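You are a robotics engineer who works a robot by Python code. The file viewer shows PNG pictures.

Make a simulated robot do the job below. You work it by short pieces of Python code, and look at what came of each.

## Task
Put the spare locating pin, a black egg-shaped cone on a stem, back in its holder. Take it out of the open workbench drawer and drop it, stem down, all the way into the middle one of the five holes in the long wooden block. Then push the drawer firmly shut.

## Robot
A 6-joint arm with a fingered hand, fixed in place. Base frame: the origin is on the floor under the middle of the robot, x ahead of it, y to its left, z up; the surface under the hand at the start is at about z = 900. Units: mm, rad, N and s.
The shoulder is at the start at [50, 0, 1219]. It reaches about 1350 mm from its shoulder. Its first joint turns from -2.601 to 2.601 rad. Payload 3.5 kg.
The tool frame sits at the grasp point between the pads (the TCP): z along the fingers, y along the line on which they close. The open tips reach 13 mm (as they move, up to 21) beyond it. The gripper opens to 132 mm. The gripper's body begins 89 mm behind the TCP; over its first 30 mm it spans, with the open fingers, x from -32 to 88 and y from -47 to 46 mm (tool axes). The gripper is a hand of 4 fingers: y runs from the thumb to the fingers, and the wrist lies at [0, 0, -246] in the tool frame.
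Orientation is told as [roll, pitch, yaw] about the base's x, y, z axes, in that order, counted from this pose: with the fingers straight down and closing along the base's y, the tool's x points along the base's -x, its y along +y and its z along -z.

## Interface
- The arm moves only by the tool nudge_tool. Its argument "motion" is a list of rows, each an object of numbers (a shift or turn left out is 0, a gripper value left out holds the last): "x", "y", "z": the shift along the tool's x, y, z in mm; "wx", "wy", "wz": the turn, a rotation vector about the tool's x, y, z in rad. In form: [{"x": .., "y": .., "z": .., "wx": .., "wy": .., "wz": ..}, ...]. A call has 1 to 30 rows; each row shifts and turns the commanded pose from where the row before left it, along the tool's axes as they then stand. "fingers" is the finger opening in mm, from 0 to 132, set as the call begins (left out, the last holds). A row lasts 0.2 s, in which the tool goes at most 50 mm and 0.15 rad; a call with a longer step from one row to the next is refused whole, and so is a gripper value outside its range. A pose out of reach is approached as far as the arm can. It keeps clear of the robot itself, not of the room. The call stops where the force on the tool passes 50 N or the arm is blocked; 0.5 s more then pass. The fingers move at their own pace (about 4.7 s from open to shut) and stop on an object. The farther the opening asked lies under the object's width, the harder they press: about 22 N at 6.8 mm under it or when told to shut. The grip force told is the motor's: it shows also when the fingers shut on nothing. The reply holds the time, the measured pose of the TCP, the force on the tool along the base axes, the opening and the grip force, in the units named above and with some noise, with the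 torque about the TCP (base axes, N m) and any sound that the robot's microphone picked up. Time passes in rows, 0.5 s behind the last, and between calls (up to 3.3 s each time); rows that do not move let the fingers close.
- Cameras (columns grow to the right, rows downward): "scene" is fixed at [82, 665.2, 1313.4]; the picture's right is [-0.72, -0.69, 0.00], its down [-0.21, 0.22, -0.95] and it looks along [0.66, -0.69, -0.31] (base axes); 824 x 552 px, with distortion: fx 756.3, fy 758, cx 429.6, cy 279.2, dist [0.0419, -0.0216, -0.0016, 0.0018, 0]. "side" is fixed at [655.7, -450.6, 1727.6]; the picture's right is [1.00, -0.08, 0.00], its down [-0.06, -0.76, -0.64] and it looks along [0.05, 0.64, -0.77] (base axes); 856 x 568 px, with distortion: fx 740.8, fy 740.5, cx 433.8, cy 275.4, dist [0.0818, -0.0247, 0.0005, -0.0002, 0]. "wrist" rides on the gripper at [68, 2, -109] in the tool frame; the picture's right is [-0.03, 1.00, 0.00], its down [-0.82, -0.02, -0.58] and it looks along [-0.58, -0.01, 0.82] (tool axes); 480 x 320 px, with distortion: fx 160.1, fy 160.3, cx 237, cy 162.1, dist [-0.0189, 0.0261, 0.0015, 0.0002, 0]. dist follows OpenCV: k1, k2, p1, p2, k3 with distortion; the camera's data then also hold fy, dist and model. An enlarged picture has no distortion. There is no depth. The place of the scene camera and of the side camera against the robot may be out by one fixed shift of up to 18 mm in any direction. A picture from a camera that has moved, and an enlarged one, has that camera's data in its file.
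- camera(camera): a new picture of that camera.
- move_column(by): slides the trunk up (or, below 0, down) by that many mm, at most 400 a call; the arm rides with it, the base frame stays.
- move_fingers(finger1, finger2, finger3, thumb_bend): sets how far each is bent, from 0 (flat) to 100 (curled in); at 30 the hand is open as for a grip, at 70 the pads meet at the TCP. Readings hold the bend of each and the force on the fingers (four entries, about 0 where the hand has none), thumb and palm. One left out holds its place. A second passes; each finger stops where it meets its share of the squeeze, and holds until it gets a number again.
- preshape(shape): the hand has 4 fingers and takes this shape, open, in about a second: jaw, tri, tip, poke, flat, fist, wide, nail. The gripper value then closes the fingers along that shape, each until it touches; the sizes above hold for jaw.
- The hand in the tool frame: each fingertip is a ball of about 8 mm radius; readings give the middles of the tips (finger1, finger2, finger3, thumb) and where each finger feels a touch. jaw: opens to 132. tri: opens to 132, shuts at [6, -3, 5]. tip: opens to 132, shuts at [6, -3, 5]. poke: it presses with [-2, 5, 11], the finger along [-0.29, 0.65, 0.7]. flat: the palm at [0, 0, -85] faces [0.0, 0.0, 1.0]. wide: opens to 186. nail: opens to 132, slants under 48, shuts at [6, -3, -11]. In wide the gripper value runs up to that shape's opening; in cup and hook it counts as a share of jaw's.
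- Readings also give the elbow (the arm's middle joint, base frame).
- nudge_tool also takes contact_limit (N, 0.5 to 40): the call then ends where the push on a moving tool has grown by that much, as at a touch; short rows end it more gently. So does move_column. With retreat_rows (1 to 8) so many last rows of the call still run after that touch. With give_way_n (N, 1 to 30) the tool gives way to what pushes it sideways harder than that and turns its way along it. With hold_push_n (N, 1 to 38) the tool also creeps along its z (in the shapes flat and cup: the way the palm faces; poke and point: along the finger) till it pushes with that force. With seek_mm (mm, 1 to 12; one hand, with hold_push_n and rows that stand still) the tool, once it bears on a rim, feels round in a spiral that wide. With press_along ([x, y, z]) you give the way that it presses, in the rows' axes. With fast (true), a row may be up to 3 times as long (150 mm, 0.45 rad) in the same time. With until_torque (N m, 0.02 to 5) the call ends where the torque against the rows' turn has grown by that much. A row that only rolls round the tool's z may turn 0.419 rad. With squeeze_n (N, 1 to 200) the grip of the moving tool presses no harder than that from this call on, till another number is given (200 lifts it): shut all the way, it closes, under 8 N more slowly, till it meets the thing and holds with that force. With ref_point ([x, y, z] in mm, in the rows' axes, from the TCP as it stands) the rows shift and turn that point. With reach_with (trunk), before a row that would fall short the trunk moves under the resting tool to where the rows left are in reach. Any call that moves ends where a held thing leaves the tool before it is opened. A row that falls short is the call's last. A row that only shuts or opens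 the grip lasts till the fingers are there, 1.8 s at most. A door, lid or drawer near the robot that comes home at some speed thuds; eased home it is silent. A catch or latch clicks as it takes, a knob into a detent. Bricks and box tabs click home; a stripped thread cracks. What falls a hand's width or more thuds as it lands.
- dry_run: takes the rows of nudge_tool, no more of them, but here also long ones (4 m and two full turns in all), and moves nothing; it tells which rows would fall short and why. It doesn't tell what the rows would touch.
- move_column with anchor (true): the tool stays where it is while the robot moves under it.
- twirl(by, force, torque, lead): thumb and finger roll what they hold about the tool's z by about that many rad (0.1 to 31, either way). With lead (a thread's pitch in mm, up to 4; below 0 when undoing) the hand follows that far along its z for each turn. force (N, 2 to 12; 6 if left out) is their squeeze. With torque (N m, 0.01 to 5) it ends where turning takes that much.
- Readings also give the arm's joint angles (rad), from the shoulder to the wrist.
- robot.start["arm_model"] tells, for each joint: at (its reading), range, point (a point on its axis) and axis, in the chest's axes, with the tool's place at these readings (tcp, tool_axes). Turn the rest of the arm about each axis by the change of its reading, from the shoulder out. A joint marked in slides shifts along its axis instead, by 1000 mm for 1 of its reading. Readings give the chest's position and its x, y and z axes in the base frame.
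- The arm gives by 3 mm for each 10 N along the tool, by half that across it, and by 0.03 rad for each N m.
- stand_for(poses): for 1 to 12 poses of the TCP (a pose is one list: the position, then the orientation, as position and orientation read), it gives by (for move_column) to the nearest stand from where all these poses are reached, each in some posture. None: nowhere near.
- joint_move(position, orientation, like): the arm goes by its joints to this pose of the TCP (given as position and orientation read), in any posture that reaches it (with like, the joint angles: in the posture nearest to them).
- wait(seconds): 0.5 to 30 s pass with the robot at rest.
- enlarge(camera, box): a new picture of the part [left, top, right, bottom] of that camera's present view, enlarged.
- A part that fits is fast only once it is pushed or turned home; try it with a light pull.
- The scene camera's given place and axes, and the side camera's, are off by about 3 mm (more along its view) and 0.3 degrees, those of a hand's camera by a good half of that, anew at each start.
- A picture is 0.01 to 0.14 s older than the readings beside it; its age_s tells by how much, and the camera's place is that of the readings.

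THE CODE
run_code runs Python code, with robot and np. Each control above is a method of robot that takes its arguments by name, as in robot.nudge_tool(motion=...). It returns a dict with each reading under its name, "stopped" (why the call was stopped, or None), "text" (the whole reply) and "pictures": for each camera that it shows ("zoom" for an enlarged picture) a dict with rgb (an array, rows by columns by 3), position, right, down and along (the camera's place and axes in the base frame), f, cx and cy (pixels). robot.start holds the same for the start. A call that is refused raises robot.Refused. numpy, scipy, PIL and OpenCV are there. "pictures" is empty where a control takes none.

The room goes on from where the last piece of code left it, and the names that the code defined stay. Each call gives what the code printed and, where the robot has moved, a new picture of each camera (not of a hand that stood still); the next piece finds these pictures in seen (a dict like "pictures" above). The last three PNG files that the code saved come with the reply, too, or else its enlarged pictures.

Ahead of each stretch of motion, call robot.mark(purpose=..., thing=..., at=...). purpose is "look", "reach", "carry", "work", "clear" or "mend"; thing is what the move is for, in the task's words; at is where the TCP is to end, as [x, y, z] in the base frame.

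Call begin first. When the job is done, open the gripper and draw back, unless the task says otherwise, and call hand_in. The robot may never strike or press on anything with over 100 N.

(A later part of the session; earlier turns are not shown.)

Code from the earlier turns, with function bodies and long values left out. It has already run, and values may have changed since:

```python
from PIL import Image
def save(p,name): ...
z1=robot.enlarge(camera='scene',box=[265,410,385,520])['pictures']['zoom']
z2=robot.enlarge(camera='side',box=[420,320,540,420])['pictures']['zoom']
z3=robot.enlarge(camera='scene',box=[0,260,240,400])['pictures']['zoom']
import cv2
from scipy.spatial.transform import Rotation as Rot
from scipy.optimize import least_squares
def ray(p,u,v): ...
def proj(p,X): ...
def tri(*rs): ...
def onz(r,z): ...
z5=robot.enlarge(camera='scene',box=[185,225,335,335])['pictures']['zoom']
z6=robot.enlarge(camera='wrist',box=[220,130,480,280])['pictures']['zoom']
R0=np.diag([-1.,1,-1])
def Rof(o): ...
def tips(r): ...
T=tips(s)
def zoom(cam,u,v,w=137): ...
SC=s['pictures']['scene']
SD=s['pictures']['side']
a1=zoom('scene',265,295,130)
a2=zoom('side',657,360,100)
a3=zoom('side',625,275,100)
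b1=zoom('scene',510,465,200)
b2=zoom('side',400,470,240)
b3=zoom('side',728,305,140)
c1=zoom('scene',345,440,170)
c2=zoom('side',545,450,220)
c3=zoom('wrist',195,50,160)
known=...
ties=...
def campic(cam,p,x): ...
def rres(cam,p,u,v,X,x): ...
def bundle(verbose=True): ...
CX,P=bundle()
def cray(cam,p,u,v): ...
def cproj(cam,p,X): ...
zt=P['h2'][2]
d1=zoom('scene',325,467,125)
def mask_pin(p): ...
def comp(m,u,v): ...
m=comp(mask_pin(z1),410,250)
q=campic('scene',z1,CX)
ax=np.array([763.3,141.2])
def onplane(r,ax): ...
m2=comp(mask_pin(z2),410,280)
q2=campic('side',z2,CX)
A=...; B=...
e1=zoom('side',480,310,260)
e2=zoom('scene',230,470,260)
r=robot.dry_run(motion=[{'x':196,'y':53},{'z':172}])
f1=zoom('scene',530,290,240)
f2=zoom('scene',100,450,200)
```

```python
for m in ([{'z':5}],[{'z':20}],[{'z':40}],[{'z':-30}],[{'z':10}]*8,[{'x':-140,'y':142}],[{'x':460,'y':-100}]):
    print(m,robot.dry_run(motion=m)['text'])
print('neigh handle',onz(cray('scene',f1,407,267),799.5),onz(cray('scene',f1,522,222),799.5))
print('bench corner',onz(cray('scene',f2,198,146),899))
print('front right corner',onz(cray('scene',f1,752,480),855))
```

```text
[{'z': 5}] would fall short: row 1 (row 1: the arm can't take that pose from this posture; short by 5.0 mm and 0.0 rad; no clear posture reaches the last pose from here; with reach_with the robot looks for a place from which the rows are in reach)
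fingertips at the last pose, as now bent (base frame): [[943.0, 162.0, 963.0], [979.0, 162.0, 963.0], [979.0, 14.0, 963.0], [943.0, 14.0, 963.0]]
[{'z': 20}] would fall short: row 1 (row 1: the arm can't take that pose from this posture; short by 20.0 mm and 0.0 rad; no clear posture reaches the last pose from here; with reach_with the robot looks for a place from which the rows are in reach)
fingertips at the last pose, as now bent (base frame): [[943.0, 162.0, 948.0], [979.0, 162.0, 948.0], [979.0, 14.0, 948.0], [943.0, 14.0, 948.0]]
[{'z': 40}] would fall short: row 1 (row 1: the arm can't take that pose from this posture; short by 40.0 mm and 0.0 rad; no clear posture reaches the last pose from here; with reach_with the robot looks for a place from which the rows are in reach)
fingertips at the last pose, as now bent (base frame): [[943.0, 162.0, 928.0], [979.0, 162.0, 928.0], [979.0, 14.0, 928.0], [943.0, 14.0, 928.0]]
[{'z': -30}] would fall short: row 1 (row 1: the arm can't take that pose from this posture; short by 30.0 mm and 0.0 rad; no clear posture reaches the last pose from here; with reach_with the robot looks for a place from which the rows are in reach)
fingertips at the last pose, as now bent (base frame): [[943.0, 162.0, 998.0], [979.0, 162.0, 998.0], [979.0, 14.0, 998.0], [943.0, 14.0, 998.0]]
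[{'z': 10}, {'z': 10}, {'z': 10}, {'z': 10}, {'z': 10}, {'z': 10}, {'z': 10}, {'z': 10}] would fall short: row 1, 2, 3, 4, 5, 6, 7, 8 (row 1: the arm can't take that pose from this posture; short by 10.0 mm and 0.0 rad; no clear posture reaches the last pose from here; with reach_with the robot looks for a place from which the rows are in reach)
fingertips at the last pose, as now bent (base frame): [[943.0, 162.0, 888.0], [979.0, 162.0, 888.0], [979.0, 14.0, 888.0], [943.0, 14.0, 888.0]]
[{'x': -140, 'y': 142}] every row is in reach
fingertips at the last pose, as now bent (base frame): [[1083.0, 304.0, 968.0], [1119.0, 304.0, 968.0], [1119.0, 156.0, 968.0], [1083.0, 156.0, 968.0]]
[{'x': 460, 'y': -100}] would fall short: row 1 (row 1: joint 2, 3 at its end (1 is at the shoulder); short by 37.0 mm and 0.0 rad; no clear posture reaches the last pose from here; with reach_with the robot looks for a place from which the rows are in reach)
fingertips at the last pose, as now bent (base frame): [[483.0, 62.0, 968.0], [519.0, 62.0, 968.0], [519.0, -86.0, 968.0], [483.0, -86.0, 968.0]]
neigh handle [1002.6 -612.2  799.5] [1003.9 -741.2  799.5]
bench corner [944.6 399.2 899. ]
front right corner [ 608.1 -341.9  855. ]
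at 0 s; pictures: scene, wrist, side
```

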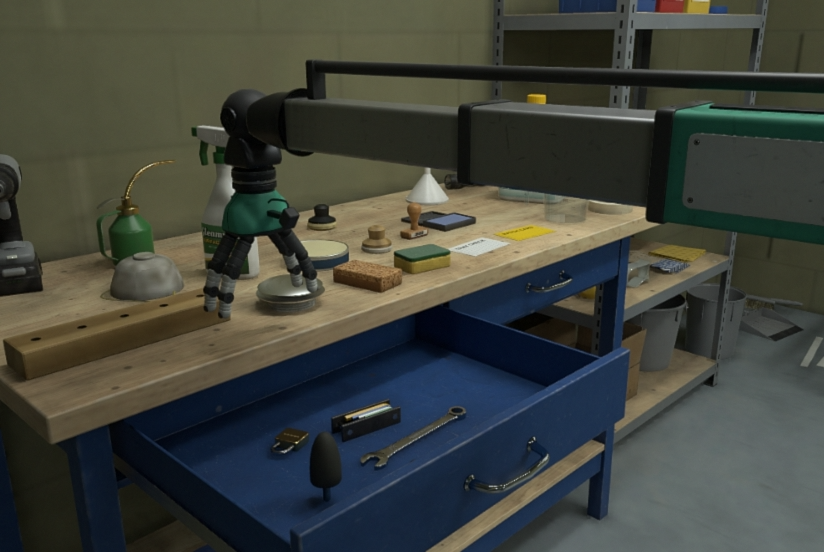

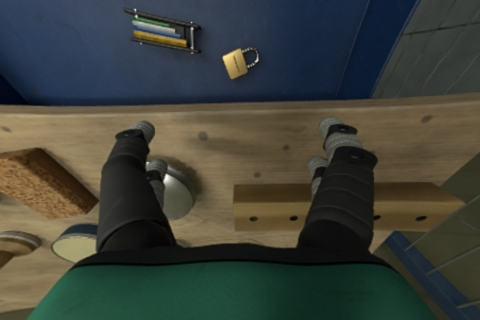

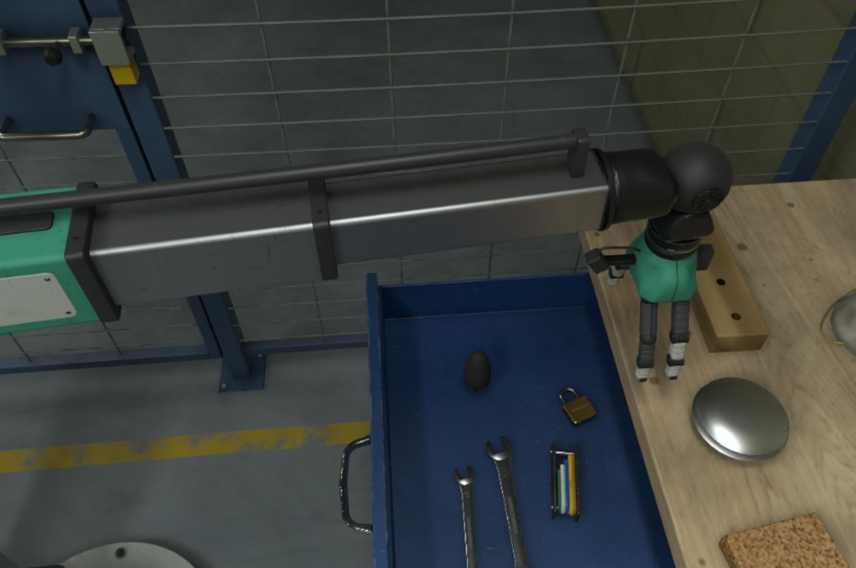

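```python
def show(r,full=False):
    if full: print(r['text']);return
    print({k:r.get(k) for k in ('stopped','time','position','orientation','contact_force','moment','gripper_width','finger_force','finger forces','fingertips','chest position')})
def ease(n):
    t=np.linspace(0,1,n+1);return 0.5-0.5*np.cos(np.pi*t)
def lin_rows(d,n,R=R0):
    e=np.diff(ease(n));dt=R.T@np.array(d,float)
    return [dict(x=float(dt[0]*k),y=float(dt[1]*k),z=float(dt[2]*k)) for k in e]
cmd=np.array([961.0,88.2,972.7])
tgt=np.array([764.2,141.0,972.7])
robot.mark(purpose='reach',thing='spare locating pin',at=[764.2,141.0,805])
r1=robot.nudge_tool(motion=lin_rows(tgt-cmd,9),fingers=64);cmd=tgt.copy()
show(r1,True)
r2=robot.move_column(by=-90);cmd[2]-=90
show(r2,True)
```

```text
time: 2.2
position: [764.5, 140.9, 973.0]
orientation: [0.0, -0.003, -0.001]
contact_force: [-0.2, 0.0, -0.1]
moment: [0.01, -0.02, -0.03]
gripper_width: 63.8
finger_force: 0.0
shape: jaw
bend: [51.0, 51.0, 51.0, 51.0]
finger forces: [0.0, 0.1, 0.1, 0.0, 0.0, 0.0]
fingertips: [[18.0, 40.4, 5.1], [-16.9, 39.8, 4.9], [-17.5, -40.0, 4.6], [18.3, -39.9, 4.8]]
joint angles: [-0.195, 0.0, 0.093, 0.155, 0.0, -1.571, -1.375]
elbow: [661.0, 121.3, 1217.8]
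joints allow a turn about the tool's z of: [4.363, -1.571]
trunk travel left (down, up): [-884.0, 86.0]
chest position: [-0.4, 0.5, 1219.5]
chest axes: [[1.0, 0.0, 0.0], [0.0, 1.0, 0.0], [0.0, 0.0, 1.0]]
time: 3.8
position: [764.5, 140.7, 882.0]
orientation: [0.0, -0.001, -0.001]
contact_force: [0.3, 0.0, 0.6]
moment: [0.04, 0.03, 0.02]
gripper_width: 63.7
finger_force: 0.0
shape: jaw
bend: [51.0, 51.0, 51.0, 51.0]
finger forces: [0.1, 0.1, 0.0, 0.0, 0.0, 0.1]
fingertips: [[18.0, 40.4, 5.1], [-16.9, 39.8, 4.9], [-17.5, -40.0, 4.6], [18.3, -39.9, 4.8]]
joint angles: [-0.195, 0.0, 0.093, 0.155, 0.0, -1.571, -1.375]
elbow: [666.3, 124.2, 1129.4]
trunk travel left (down, up): [-794.0, 176.0]
chest position: [-0.7, 1.0, 1129.3]
chest axes: [[1.0, 0.0, 0.0], [0.0, 1.0, 0.0], [0.0, 0.0, 1.0]]
at 4 s; pictures: scene, wrist, side
```

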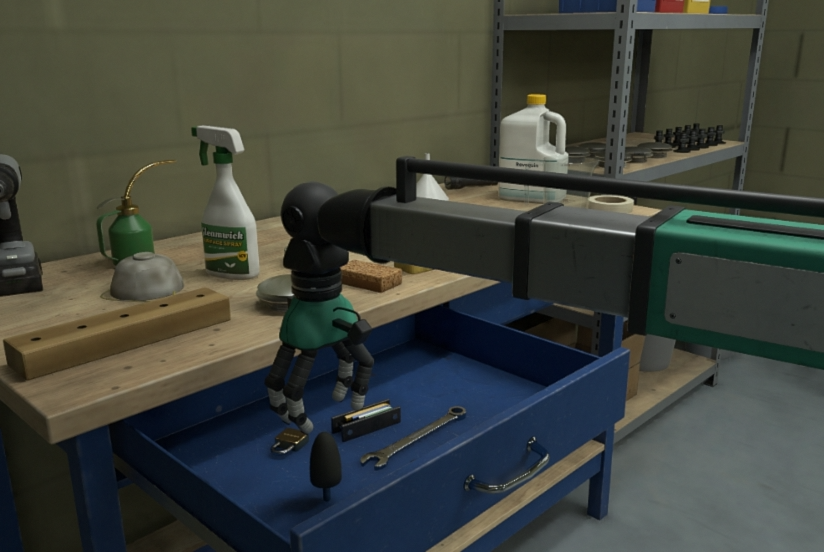

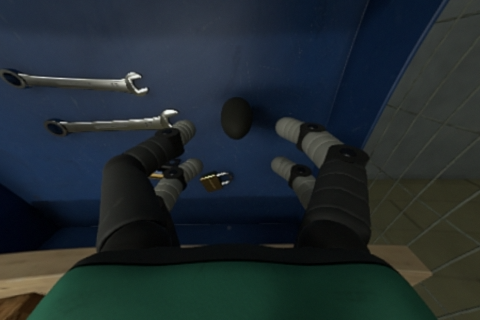

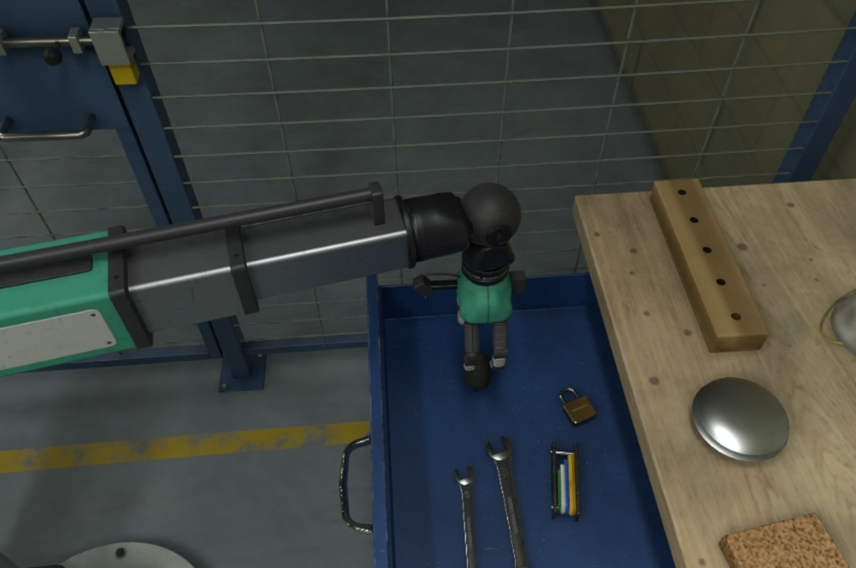

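```python
from PIL import ImageDraw
def overlay(cam,p,pts,name,scale=1,rad=None):
    im=Image.fromarray(p['rgb'])
    if scale!=1: im=im.resize((im.width*scale,im.height*scale),Image.LANCZOS)
    dr=ImageDraw.Draw(im);q=campic(cam,p,CX)
    for i,X in enumerate(pts):
        u,v=(proj(q,X)+.5)*scale-.5
        rr=2 if rad is None or rad[i]==0 else rad[i]*p['f']/((np.array(X)-q['position'])@q['along'])*scale
        dr.ellipse([u-rr,v-rr,u+rr,v+rr],outline=(255,0,0))
    im.save(name)
T2=tips(r2)
g1=zoom('scene',320,440,200);g2=zoom('side',482,360,130);g3=zoom('wrist',236,135,160)
pts=list(T2)+[[763.6,140.6,846],[763.6,140.6,789],[763.6,140.6,747.5]];rad=[8]*4+[0,20.5,0]
overlay('scene',g1,pts,'z1.png',rad=rad);overlay('side',g2,pts,'z2.png',rad=rad);overlay('wrist',g3,pts,'z3.png',2,rad=rad)
```

```text
at 4 s; pictures: z1.png, z2.png, z3.png
```

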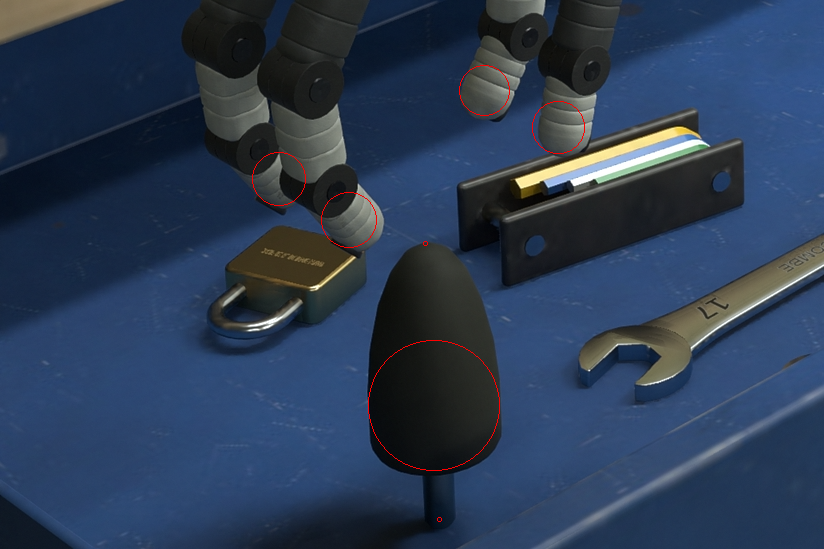

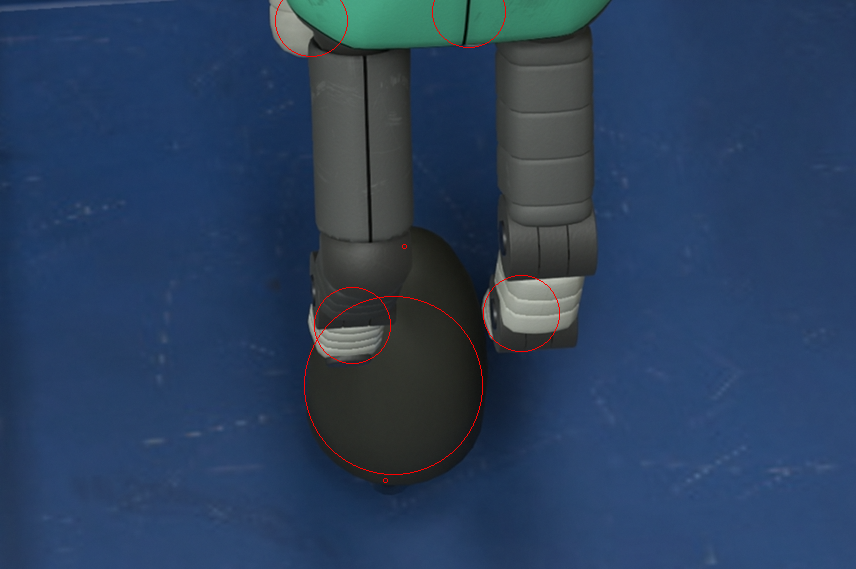

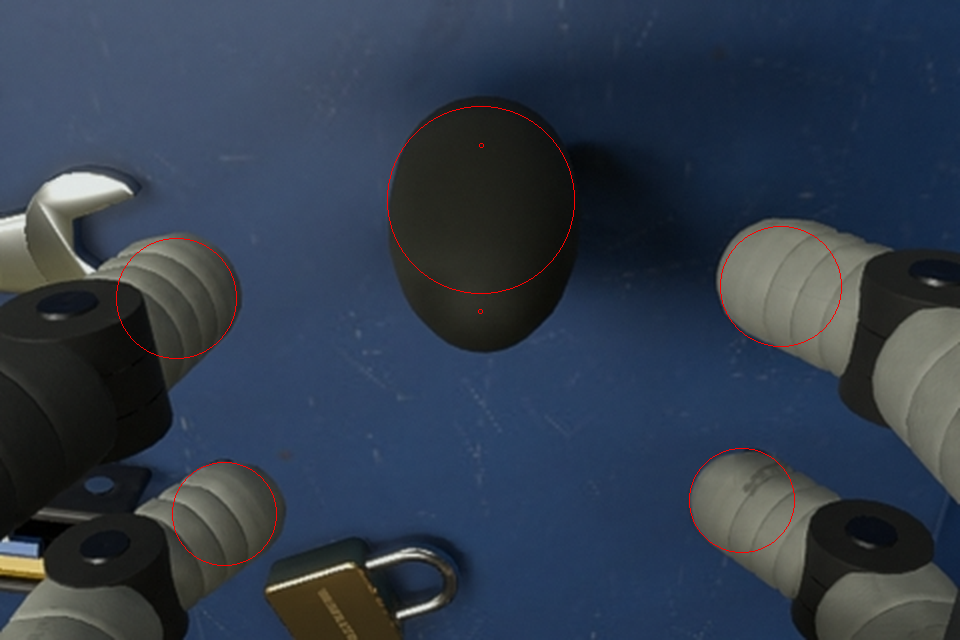

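```python
robot.mark(purpose='reach',thing='spare locating pin',at=[764.2,141.0,797])
r3=robot.move_column(by=-85.5);cmd[2]-=85.5
show(r3)
r4=robot.nudge_tool(motion=[{}]*6,fingers=0,squeeze_n=7.5)
show(r4,True)
```

```text
{'stopped': None, 'time': 5.0, 'position': [764.5, 141.6, 796.2], 'orientation': [0.0, -0.001, -0.001], 'contact_force': [0.5, 1.1, 1.0], 'moment': [0.04, 0.0, -0.02], 'gripper_width': 63.7, 'finger_force': 0.0, 'finger forces': [0.1, 0.1, 0.1, 0.0, 0.0, 0.0], 'fingertips': [[18.0, 40.4, 5.1], [-16.9, 39.8, 4.9], [-17.5, -40.0, 4.6], [18.3, -39.9, 4.8]], 'chest position': [1.3, 1.0, 1042.7]}
time: 8.2
position: [764.6, 142.7, 797.5]
orientation: [0.0, -0.001, -0.001]
contact_force: [-0.3, 0.2, 0.2]
mean force: [0.27, 0.05, 0.22]
moment: [-0.03, -0.02, 0.02]
gripper_width: 21.7
finger_force: 7.4
shape: jaw
bend: [64.0, 64.0, 64.0, 63.0]
finger forces: [5.7, 5.6, 5.7, 0.0, 5.6, 0.0]
fingertips: [[18.3, 16.7, 4.7], [-18.0, 16.7, 4.8], [-18.0, -18.1, 4.3], [19.3, -17.5, 5.7]]
touch: [[14.4, 14.3, 4.4], [-14.9, 12.9, 4.5], [-13.6, -13.1, 4.9], [15.4, -14.3, 5.5]]
joint angles: [-0.195, 0.0, 0.093, 0.155, 0.0, -1.571, -1.375]
elbow: [665.0, 123.7, 1044.5]
joints allow a turn about the tool's z of: [4.363, -1.571]
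trunk travel left (down, up): [-708.0, 262.0]
chest position: [1.3, -1.1, 1043.0]
chest axes: [[1.0, 0.0, -0.0001], [0.0, 1.0, 0.0], [0.0001, 0.0, 1.0]]
at 8 s; pictures: scene, wrist, side
```

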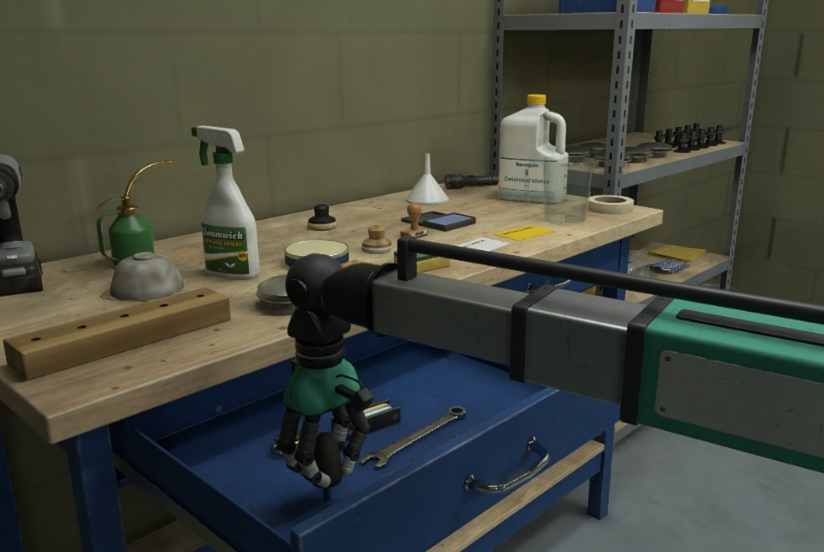

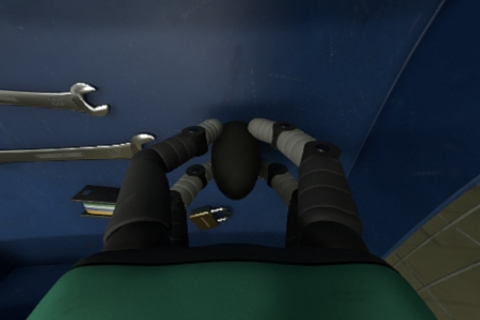

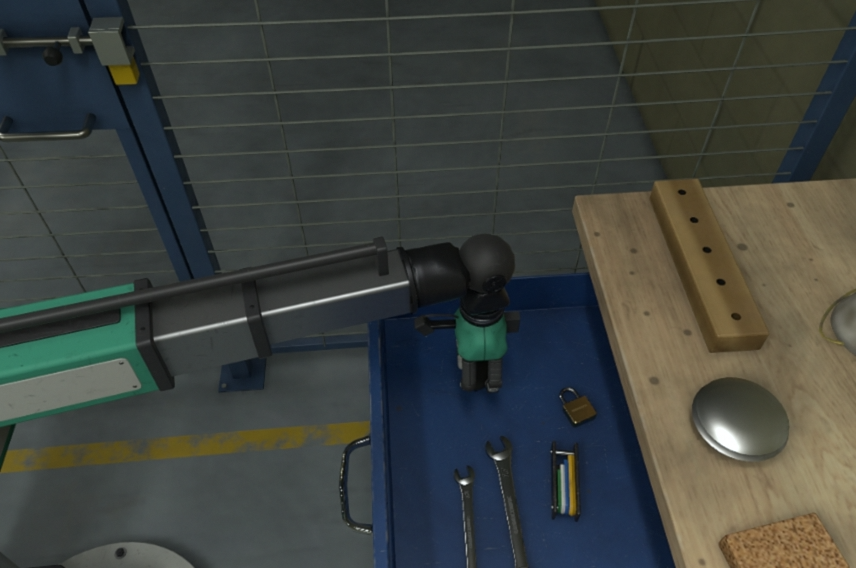

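```python
h1=zoom('scene',325,467,125);h2=zoom('side',708,253,220);h3=zoom('scene',125,315,200)
save(h1,'z1.png');save(h2,'z2.png');save(h3,'z3.png')
def holes(cam,p):
    out=[]
    g=p['rgb'].astype(float).mean(2)
    for y in (110,170,230,290,350):
        u,v=cproj(cam,p,[1100.3,y,939.3]);u=int(round(u));v=int(round(v));w=28
        sub=g[max(v-w,0):v+w,max(u-w,0):u+w]
        bg=np.median(sub);c=np.median(g[v-2:v+3,u-4:u+5])
        m=(g<(bg+c)/2).astype(np.uint8);mm=np.zeros_like(m);mm[max(v-w,0):v+w,max(u-w,0):u+w]=1
        mc=comp(m*mm,u,v);vs,us=np.nonzero(mc);out.append((us.mean(),vs.mean(),len(us),np.ptp(us)+1))
    return np.array(out)
HS=holes('side',h2);HC=holes('scene',h3);print(HS,HC)
for a,b in zip(HS,HC): print(tri(cray('side',h2,*a[:2]),cray('scene',h3,*b[:2])))
```

```text
[[537.49103943 530.48267622 837.          38.        ]
 [480.60027285 397.45975443 733.          36.        ]
 [427.99086758 274.07762557 657.          35.        ]
 [379.01360544 159.14965986 588.          33.        ]
 [333.31309298  52.0227704  527.          32.        ]] [[718.21034483 196.91724138 290.          35.        ]
 [568.46625767 236.58588957 326.          36.        ]
 [407.21468927 279.39830508 354.          39.        ]
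 [233.58230958 325.46437346 407.          42.        ]
 [ 45.63596491 375.24342105 456.          44.        ]]
(array([1100. ,  109.6,  939.4]), [0.32, 0.32])
(array([1100.1,  169.7,  939.3]), [0.28, 0.28])
(array([1100.4,  229.8,  939.2]), [0.25, 0.25])
(array([1100.6,  289.9,  939.1]), [0.2, 0.2])
(array([1100.8,  350. ,  939. ]), [0.19, 0.19])
at 8 s; pictures: z1.png, z2.png, z3.png
```

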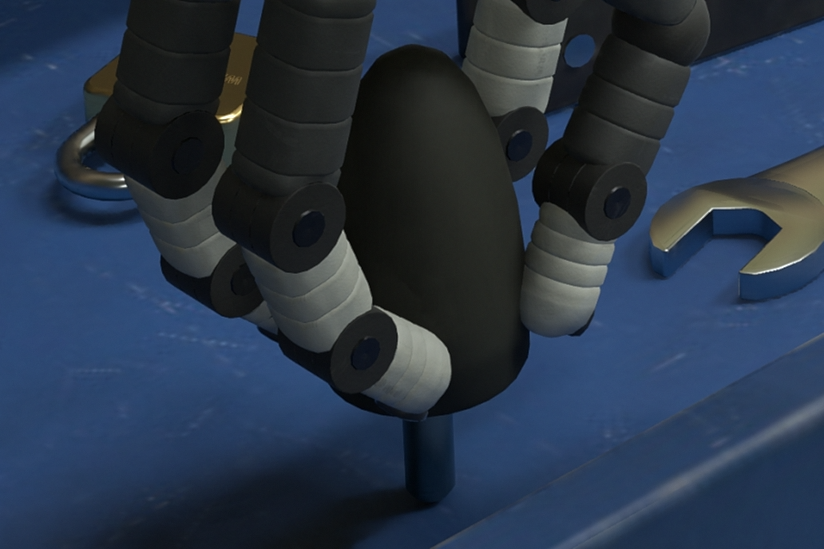

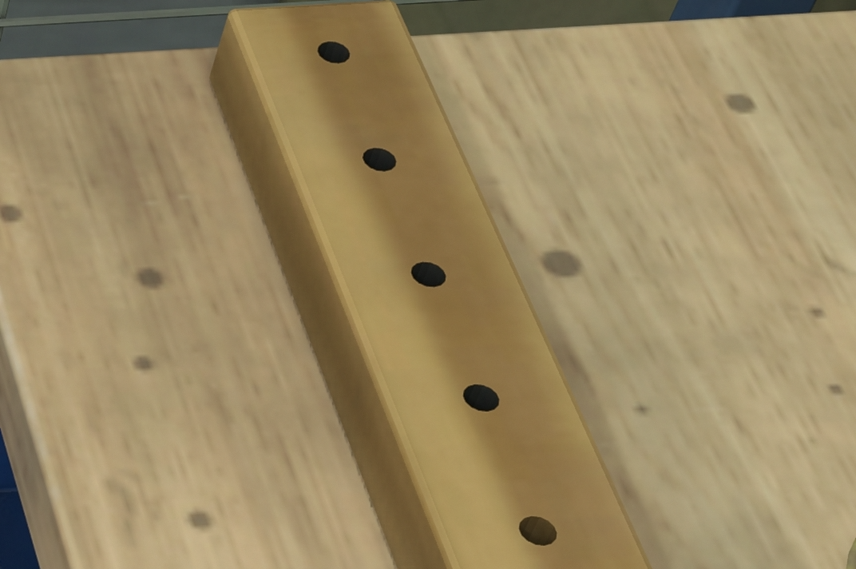

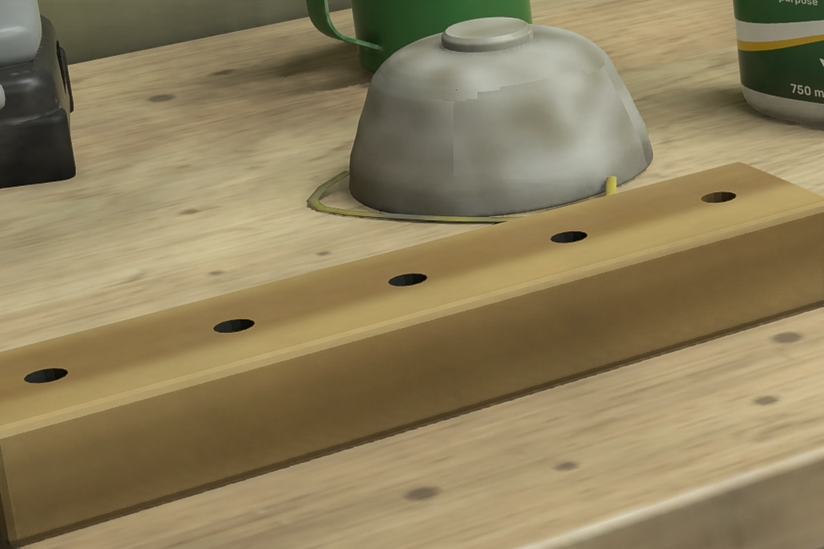

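```python
robot.mark(purpose='carry',thing='spare locating pin',at=[764.2,141.0,1005])
r5=robot.move_column(by=208);cmd[2]+=208
show(r5,True)
i1=zoom('scene',*cproj('scene',SC,[764,141,1000]),170);i2=zoom('side',*cproj('side',SD,[764,141,980]),120)
pts=[[764,141,955.5],[764,141,997],[764,141,1054]]
overlay('scene',i1,pts,'z1.png',rad=[5,20.5,0]);overlay('side',i2,pts,'z2.png',rad=[5,20.5,0])
```

```text
time: 10.9
position: [763.9, 141.7, 1005.9]
orientation: [0.0, -0.001, -0.001]
contact_force: [-0.3, -0.5, -1.3]
moment: [0.04, 0.01, 0.0]
gripper_width: 21.0
finger_force: 7.1
shape: jaw
bend: [65.0, 65.0, 64.0, 63.0]
finger forces: [6.0, 6.4, 6.4, 0.0, 6.3, 0.0]
fingertips: [[18.3, 16.7, 4.7], [-18.0, 16.7, 4.8], [-18.0, -18.1, 4.3], [19.3, -17.5, 5.7]]
touch: [[14.1, 12.3, 4.9], [-15.5, 13.0, 5.0], [-13.9, -14.0, 5.2], [14.9, -14.4, 5.2]]
joint angles: [-0.195, 0.0, 0.094, 0.155, 0.0, -1.571, -1.375]
elbow: [666.4, 124.2, 1250.7]
trunk travel left (down, up): [-916.0, 54.0]
chest position: [-0.0, 1.0, 1252.3]
chest axes: [[1.0, 0.0, -0.0001], [0.0, 1.0, 0.0], [0.0001, 0.0, 1.0]]
at 11 s; pictures: scene, wrist, side, z1.png, z2.png
```

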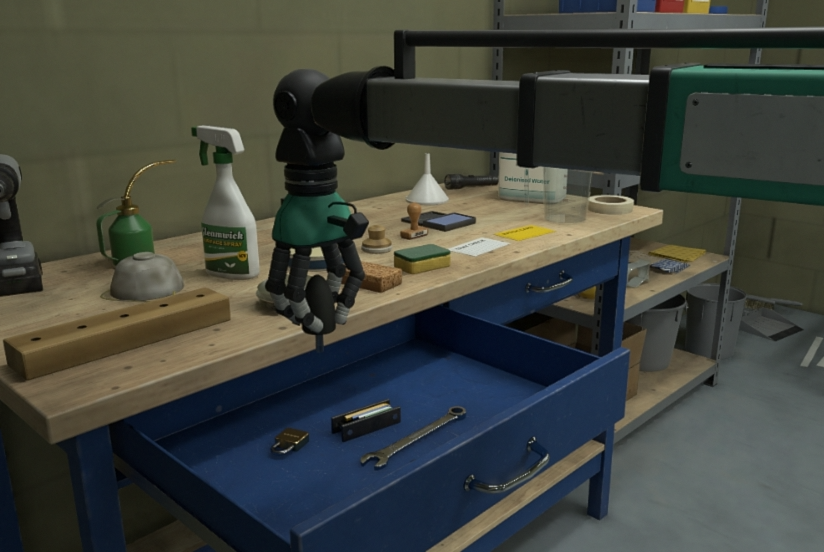

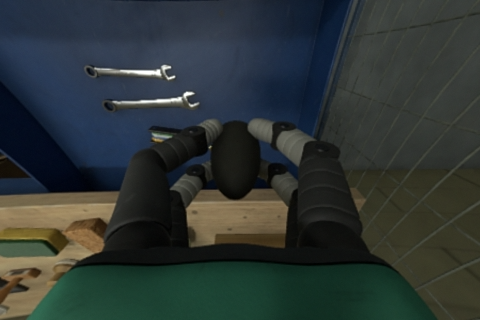

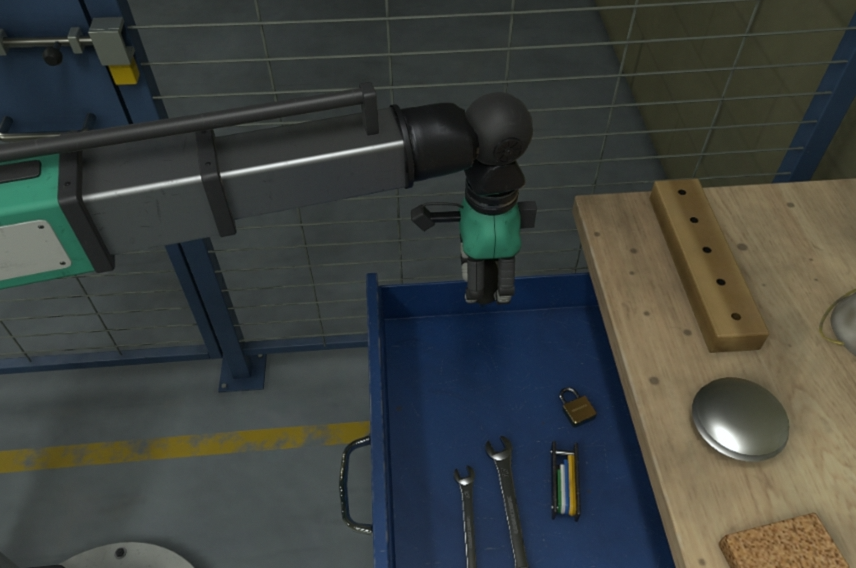

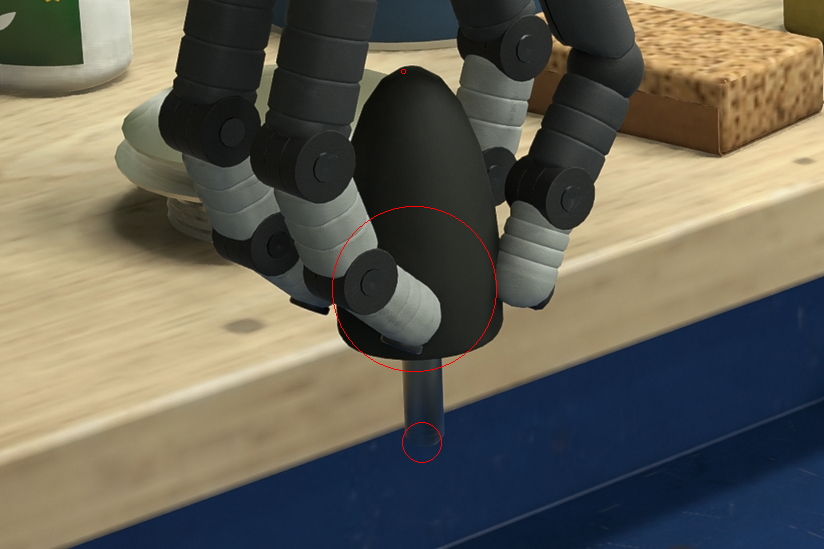

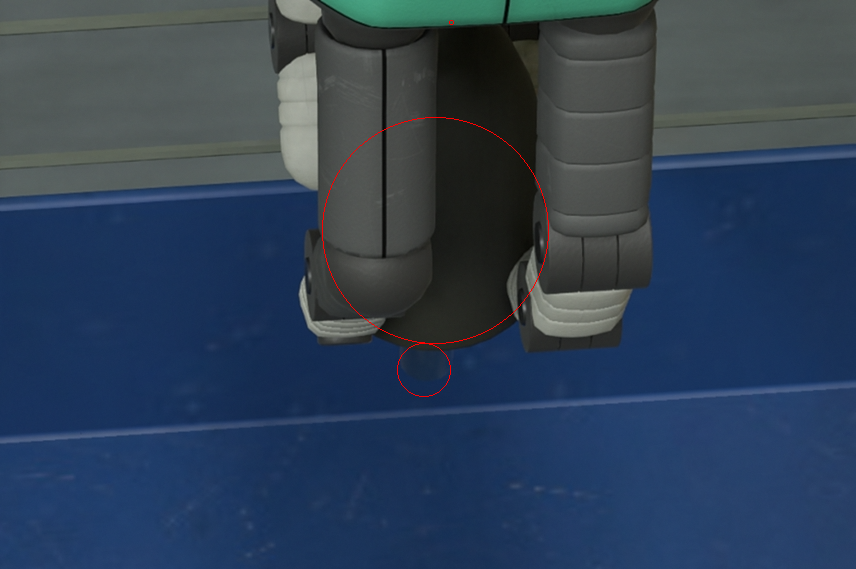

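```python
d=np.array([336.2,89.2,0])
robot.mark(purpose='carry',thing='spare locating pin',at=(cmd+d).tolist())
r6=robot.nudge_tool(motion=lin_rows(d,14));cmd=cmd+d
show(r6)
j1=zoom('scene',*cproj('scene',SC,[1100,230,975]),130);j2=zoom('side',*cproj('side',SD,[1100,230,965]),110)
save(j1,'z1.png');save(j2,'z2.png')
print(cproj('scene',j1,[[1100.4,229.8,z] for z in (939.2,956,970,986)]),cproj('side',j2,[[1100.4,229.8,z] for z in (939.2,956,970,986)]))
```

```text
{'stopped': None, 'time': 14.1, 'position': [1100.1, 230.7, 1004.9], 'orientation': [0.0, -0.001, -0.001], 'contact_force': [-0.2, -0.6, -1.3], 'moment': [-0.01, 0.02, -0.02], 'gripper_width': 21.1, 'finger_force': 7.3, 'finger forces': [6.0, 6.8, 6.7, 0.1, 7.4, 0.1], 'fingertips': [[18.3, 16.7, 4.7], [-18.0, 16.7, 4.8], [-18.0, -18.1, 4.3], [18.3, -17.8, 4.3]], 'chest position': [-0.1, 0.9, 1252.0]}
[[432.1754967  427.28620213]
 [422.9407216  357.9092531 ]
 [415.17750676 299.58751227]
 [406.22903729 232.36145605]] [[399.38697877 386.95315629]
 [425.00898512 325.37405885]
 [446.83935911 272.90764739]
 [472.33960318 211.62118946]]
at 14 s; pictures: scene, wrist, side, z1.png, z2.png
```

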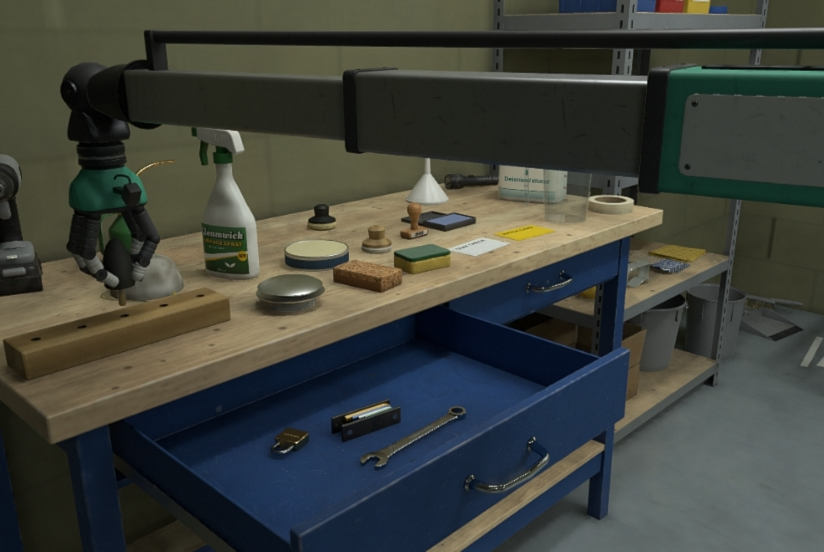

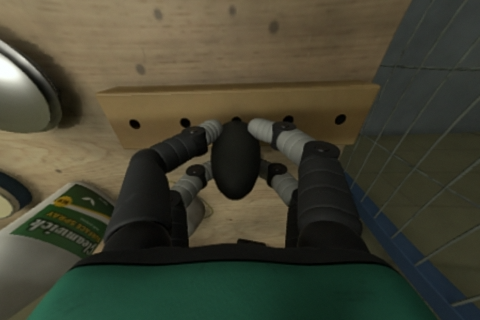

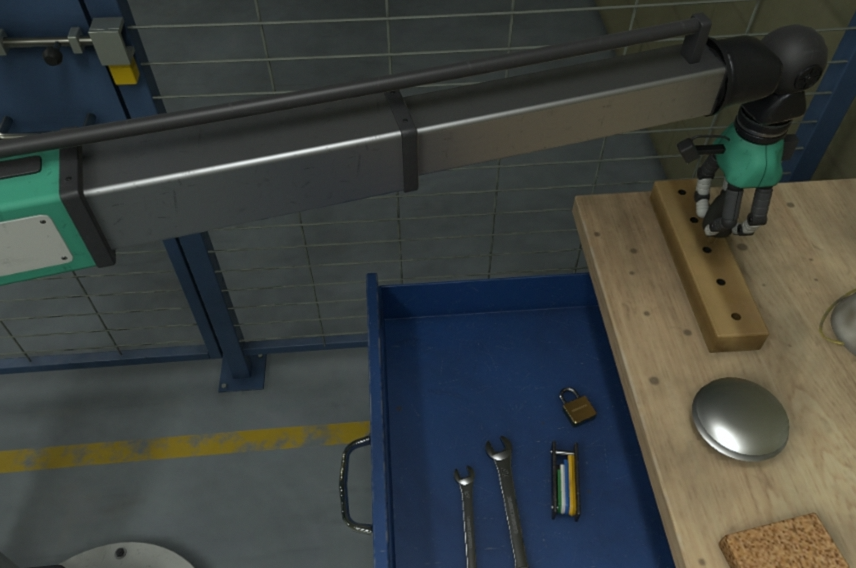

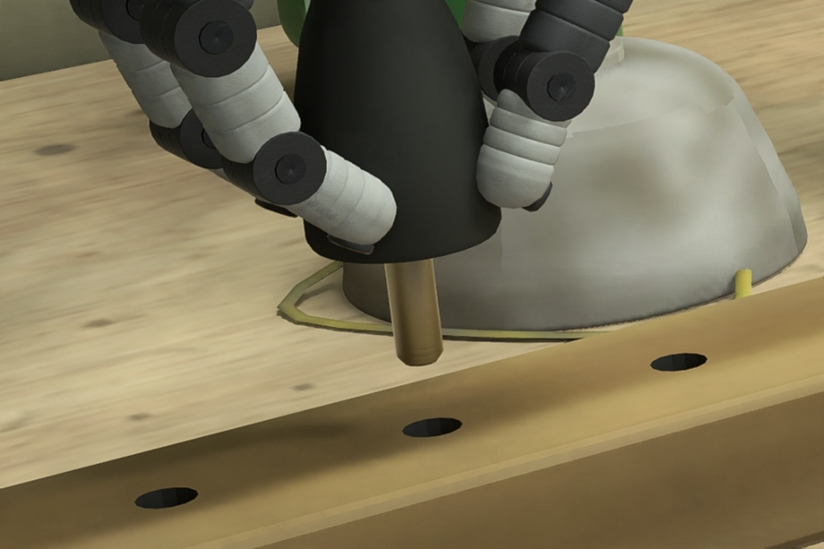

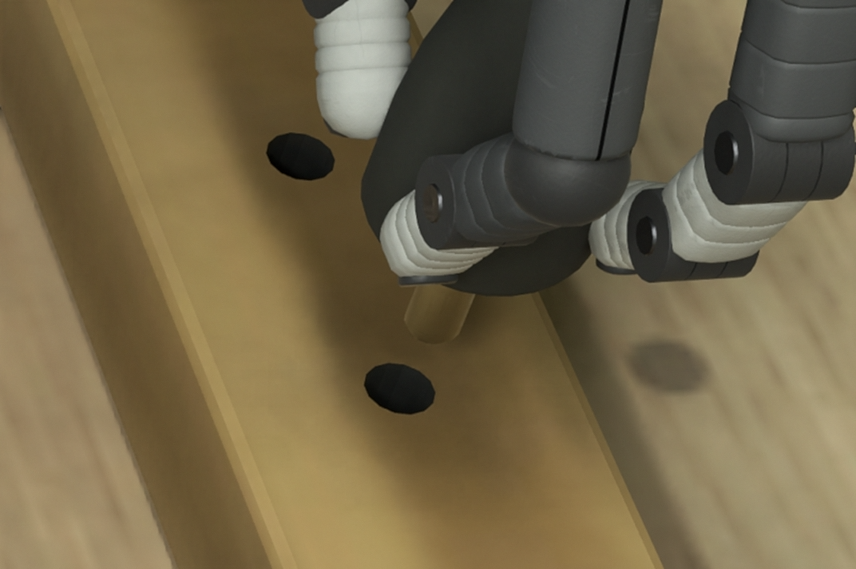

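```python
def crop(p,box,name,k=6):
    im=Image.fromarray(p['rgb']).crop(box);a=np.asarray(im).astype(float)
    lo,hi=np.percentile(a,1),np.percentile(a,99.5)
    im=Image.fromarray(np.clip((a-lo)/(hi-lo)*255,0,255).astype(np.uint8))
    im.resize((im.width*k,im.height*k),Image.BICUBIC).save(name)
crop(j1,(360,250,490,380),'z1.png');crop(j2,(380,260,500,360),'z2.png')
print(tri(cray('scene',j1,419.5,355),cray('side',j2,433,322)))
print(tri(cray('scene',j1,432,427.5),cray('side',j2,399.5,388.5)))
j3=zoom('wrist',236,150,150);overlay('wrist',j3,[[1100.4,229.8,939.2],[1100.4,229.8,997]],'z3.png',2,rad=[6.5,20.5])
```

```text
(array([1101.8,  230. ,  956.5]), [0.09, 0.09])
(array([1100.5,  229.7,  939.1]), [0.13, 0.13])
at 14 s; pictures: z1.png, z2.png, z3.png
```

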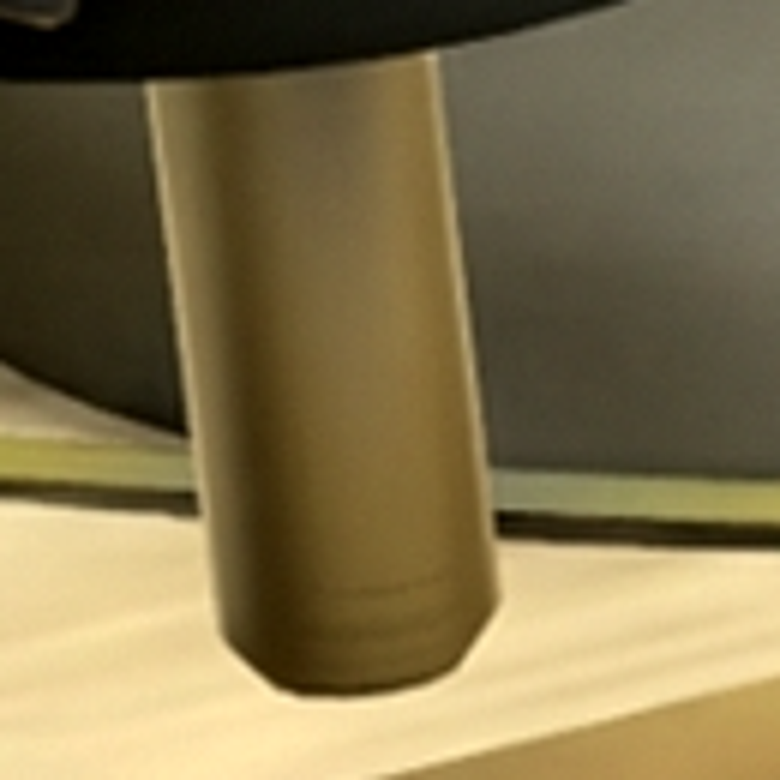

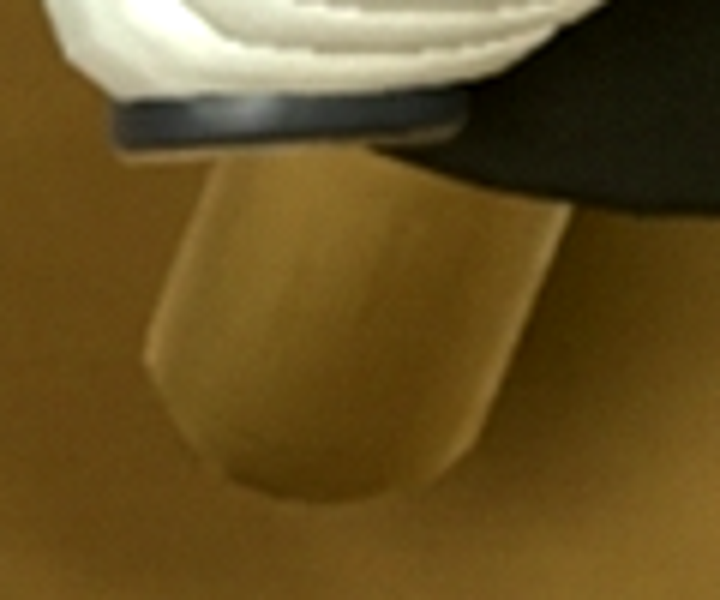

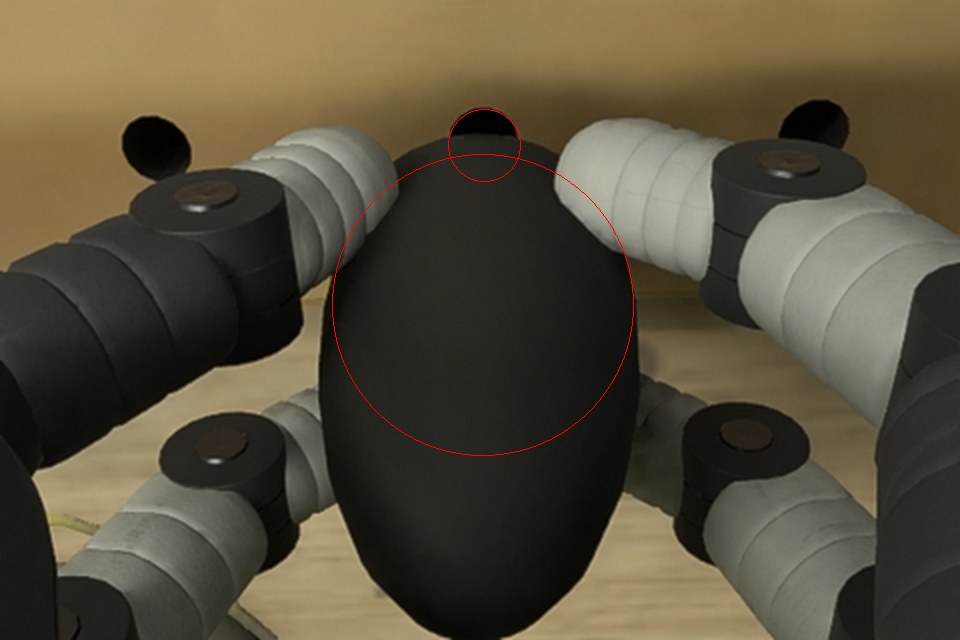

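```python
d=np.array([-1.2,-0.2,0])
robot.mark(purpose='carry',thing='spare locating pin',at=[cmd[0]-1.2,cmd[1]-0.2,cmd[2]-45])
r7=robot.nudge_tool(motion=lin_rows(d,1));cmd=cmd+d
r8=robot.move_column(by=-45,contact_limit=4)
show(r8,True)
k1=zoom('scene',*cproj('scene',SC,[1100,230,965]),130);k2=zoom('side',*cproj('side',SD,[1100,230,965]),110)
save(k1,'z1.png');save(k2,'z2.png')
```

```text
time: 18.4
position: [1100.4, 230.6, 961.0]
orientation: [0.0, -0.001, -0.001]
contact_force: [0.0, -0.6, -0.5]
moment: [0.01, 0.01, -0.01]
gripper_width: 21.1
finger_force: 7.3
shape: jaw
bend: [65.0, 65.0, 64.0, 63.0]
finger forces: [5.9, 6.9, 6.6, 0.0, 7.5, 0.0]
fingertips: [[18.3, 16.7, 4.7], [-18.0, 16.7, 4.8], [-18.0, -18.1, 4.3], [18.3, -17.8, 4.3]]
touch: [[14.4, 12.2, 5.2], [-15.0, 13.4, 5.2], [-13.6, -13.9, 5.8], [14.7, -14.0, 5.7]]
joint angles: [-0.216, 0.0, 0.278, 0.318, 0.0, -1.571, -1.354]
elbow: [1000.9, 212.4, 1208.6]
trunk travel left (down, up): [-871.0, 99.0]
chest position: [-1.2, -0.4, 1208.3]
chest axes: [[1.0, 0.0, -0.0001], [0.0, 1.0, 0.0], [0.0001, 0.0, 1.0]]
at 18 s; pictures: scene, wrist, side, z1.png, z2.png
```

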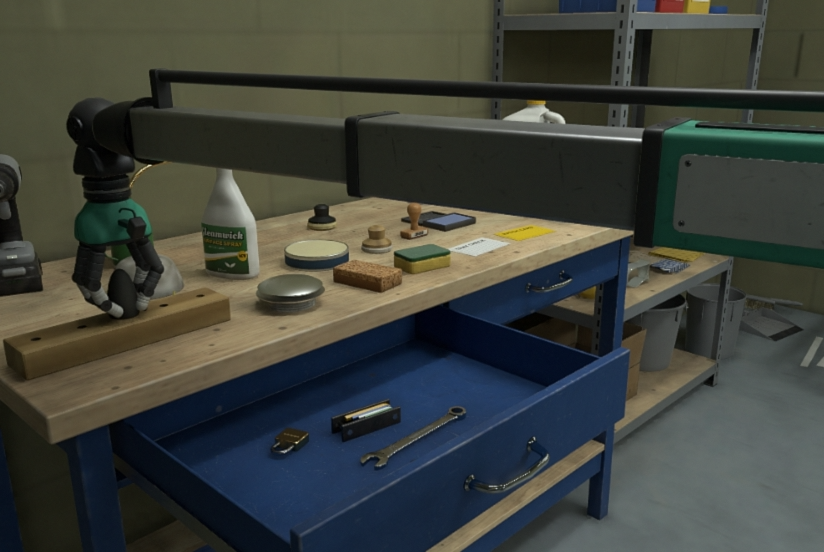

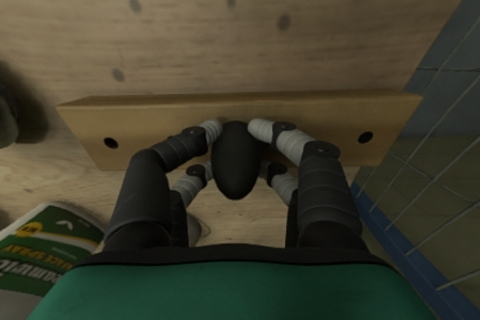

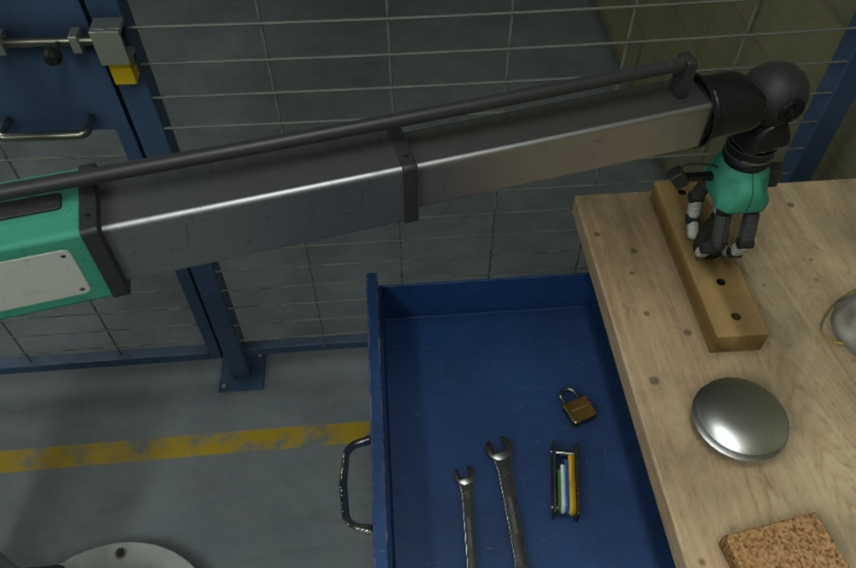

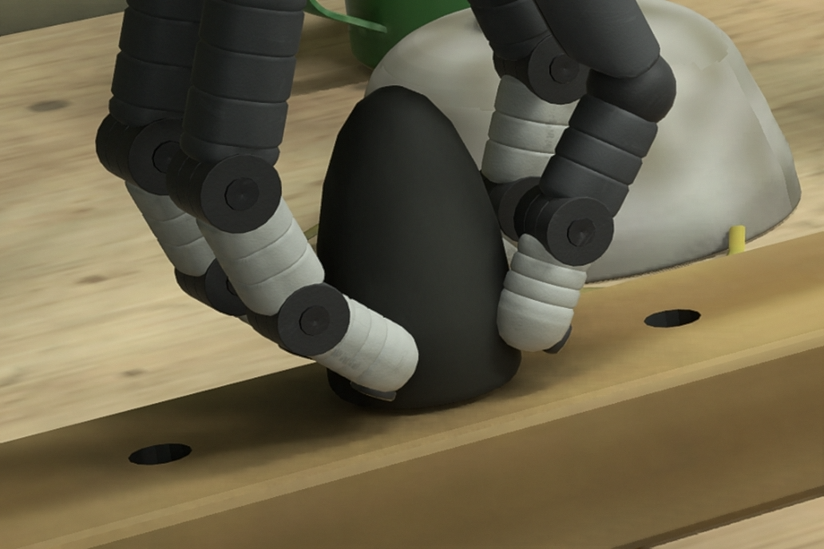

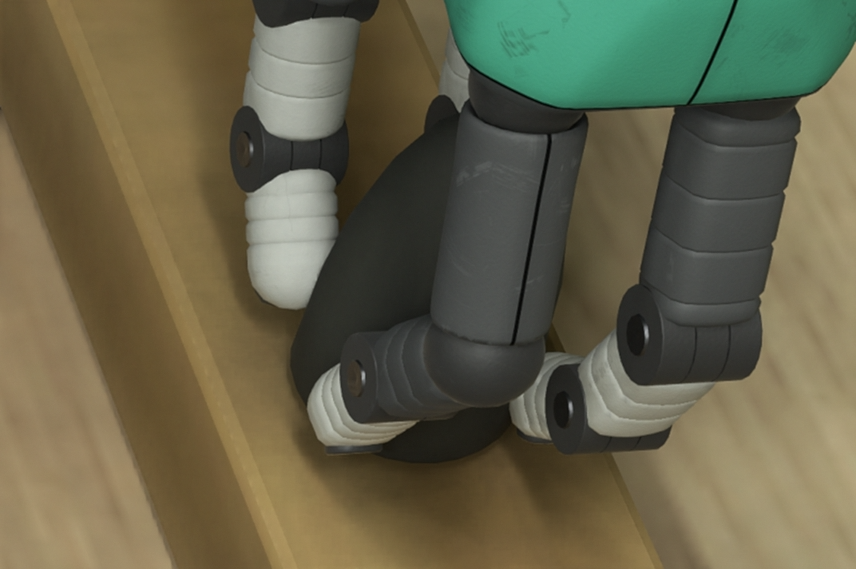

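```python
cmd[2]-=45
l1=zoom('scene',598,490,140);l2=zoom('scene',600,260,130)
save(l1,'z1.png');save(l2,'z2.png')
def onx(r,x):
    o,d=r;return (o+d*(x-o[0])/d[0]).round(1)
print('front bottom edge',onx(cray('scene',b1,190,548),603),onx(cray('scene',b1,750,171),603))
print('bench lower corner',onx(cray('scene',f2,216,250),945))
print('fence post',onz(cray('side',SD,243,372),0))
print('leg',onz(cray('scene',b1,780,502),0),onz(cray('scene',b1,811,478),0),onz(cray('scene',b1,729,476),0))
print('drawer back wall/floor',onz(cray('scene',e2,175,198),747.5),onz(cray('scene',e2,660,5),747.5))
```

```text
front bottom edge [603.   66.3 741.2] [ 603.  -241.7  741.2]
bench lower corner [945.  399.1 865.6]
fence post [220.2 701.2   0. ]
leg [ 1010.1 -1011.4     0. ] [ 1009.3 -1050.6     0. ] [ 1052.2 -1012.6     0. ]
drawer back wall/floor [1066.1  223.2  747.5] [1069.   -64.7  747.5]
at 18 s; pictures: z1.png, z2.png
```

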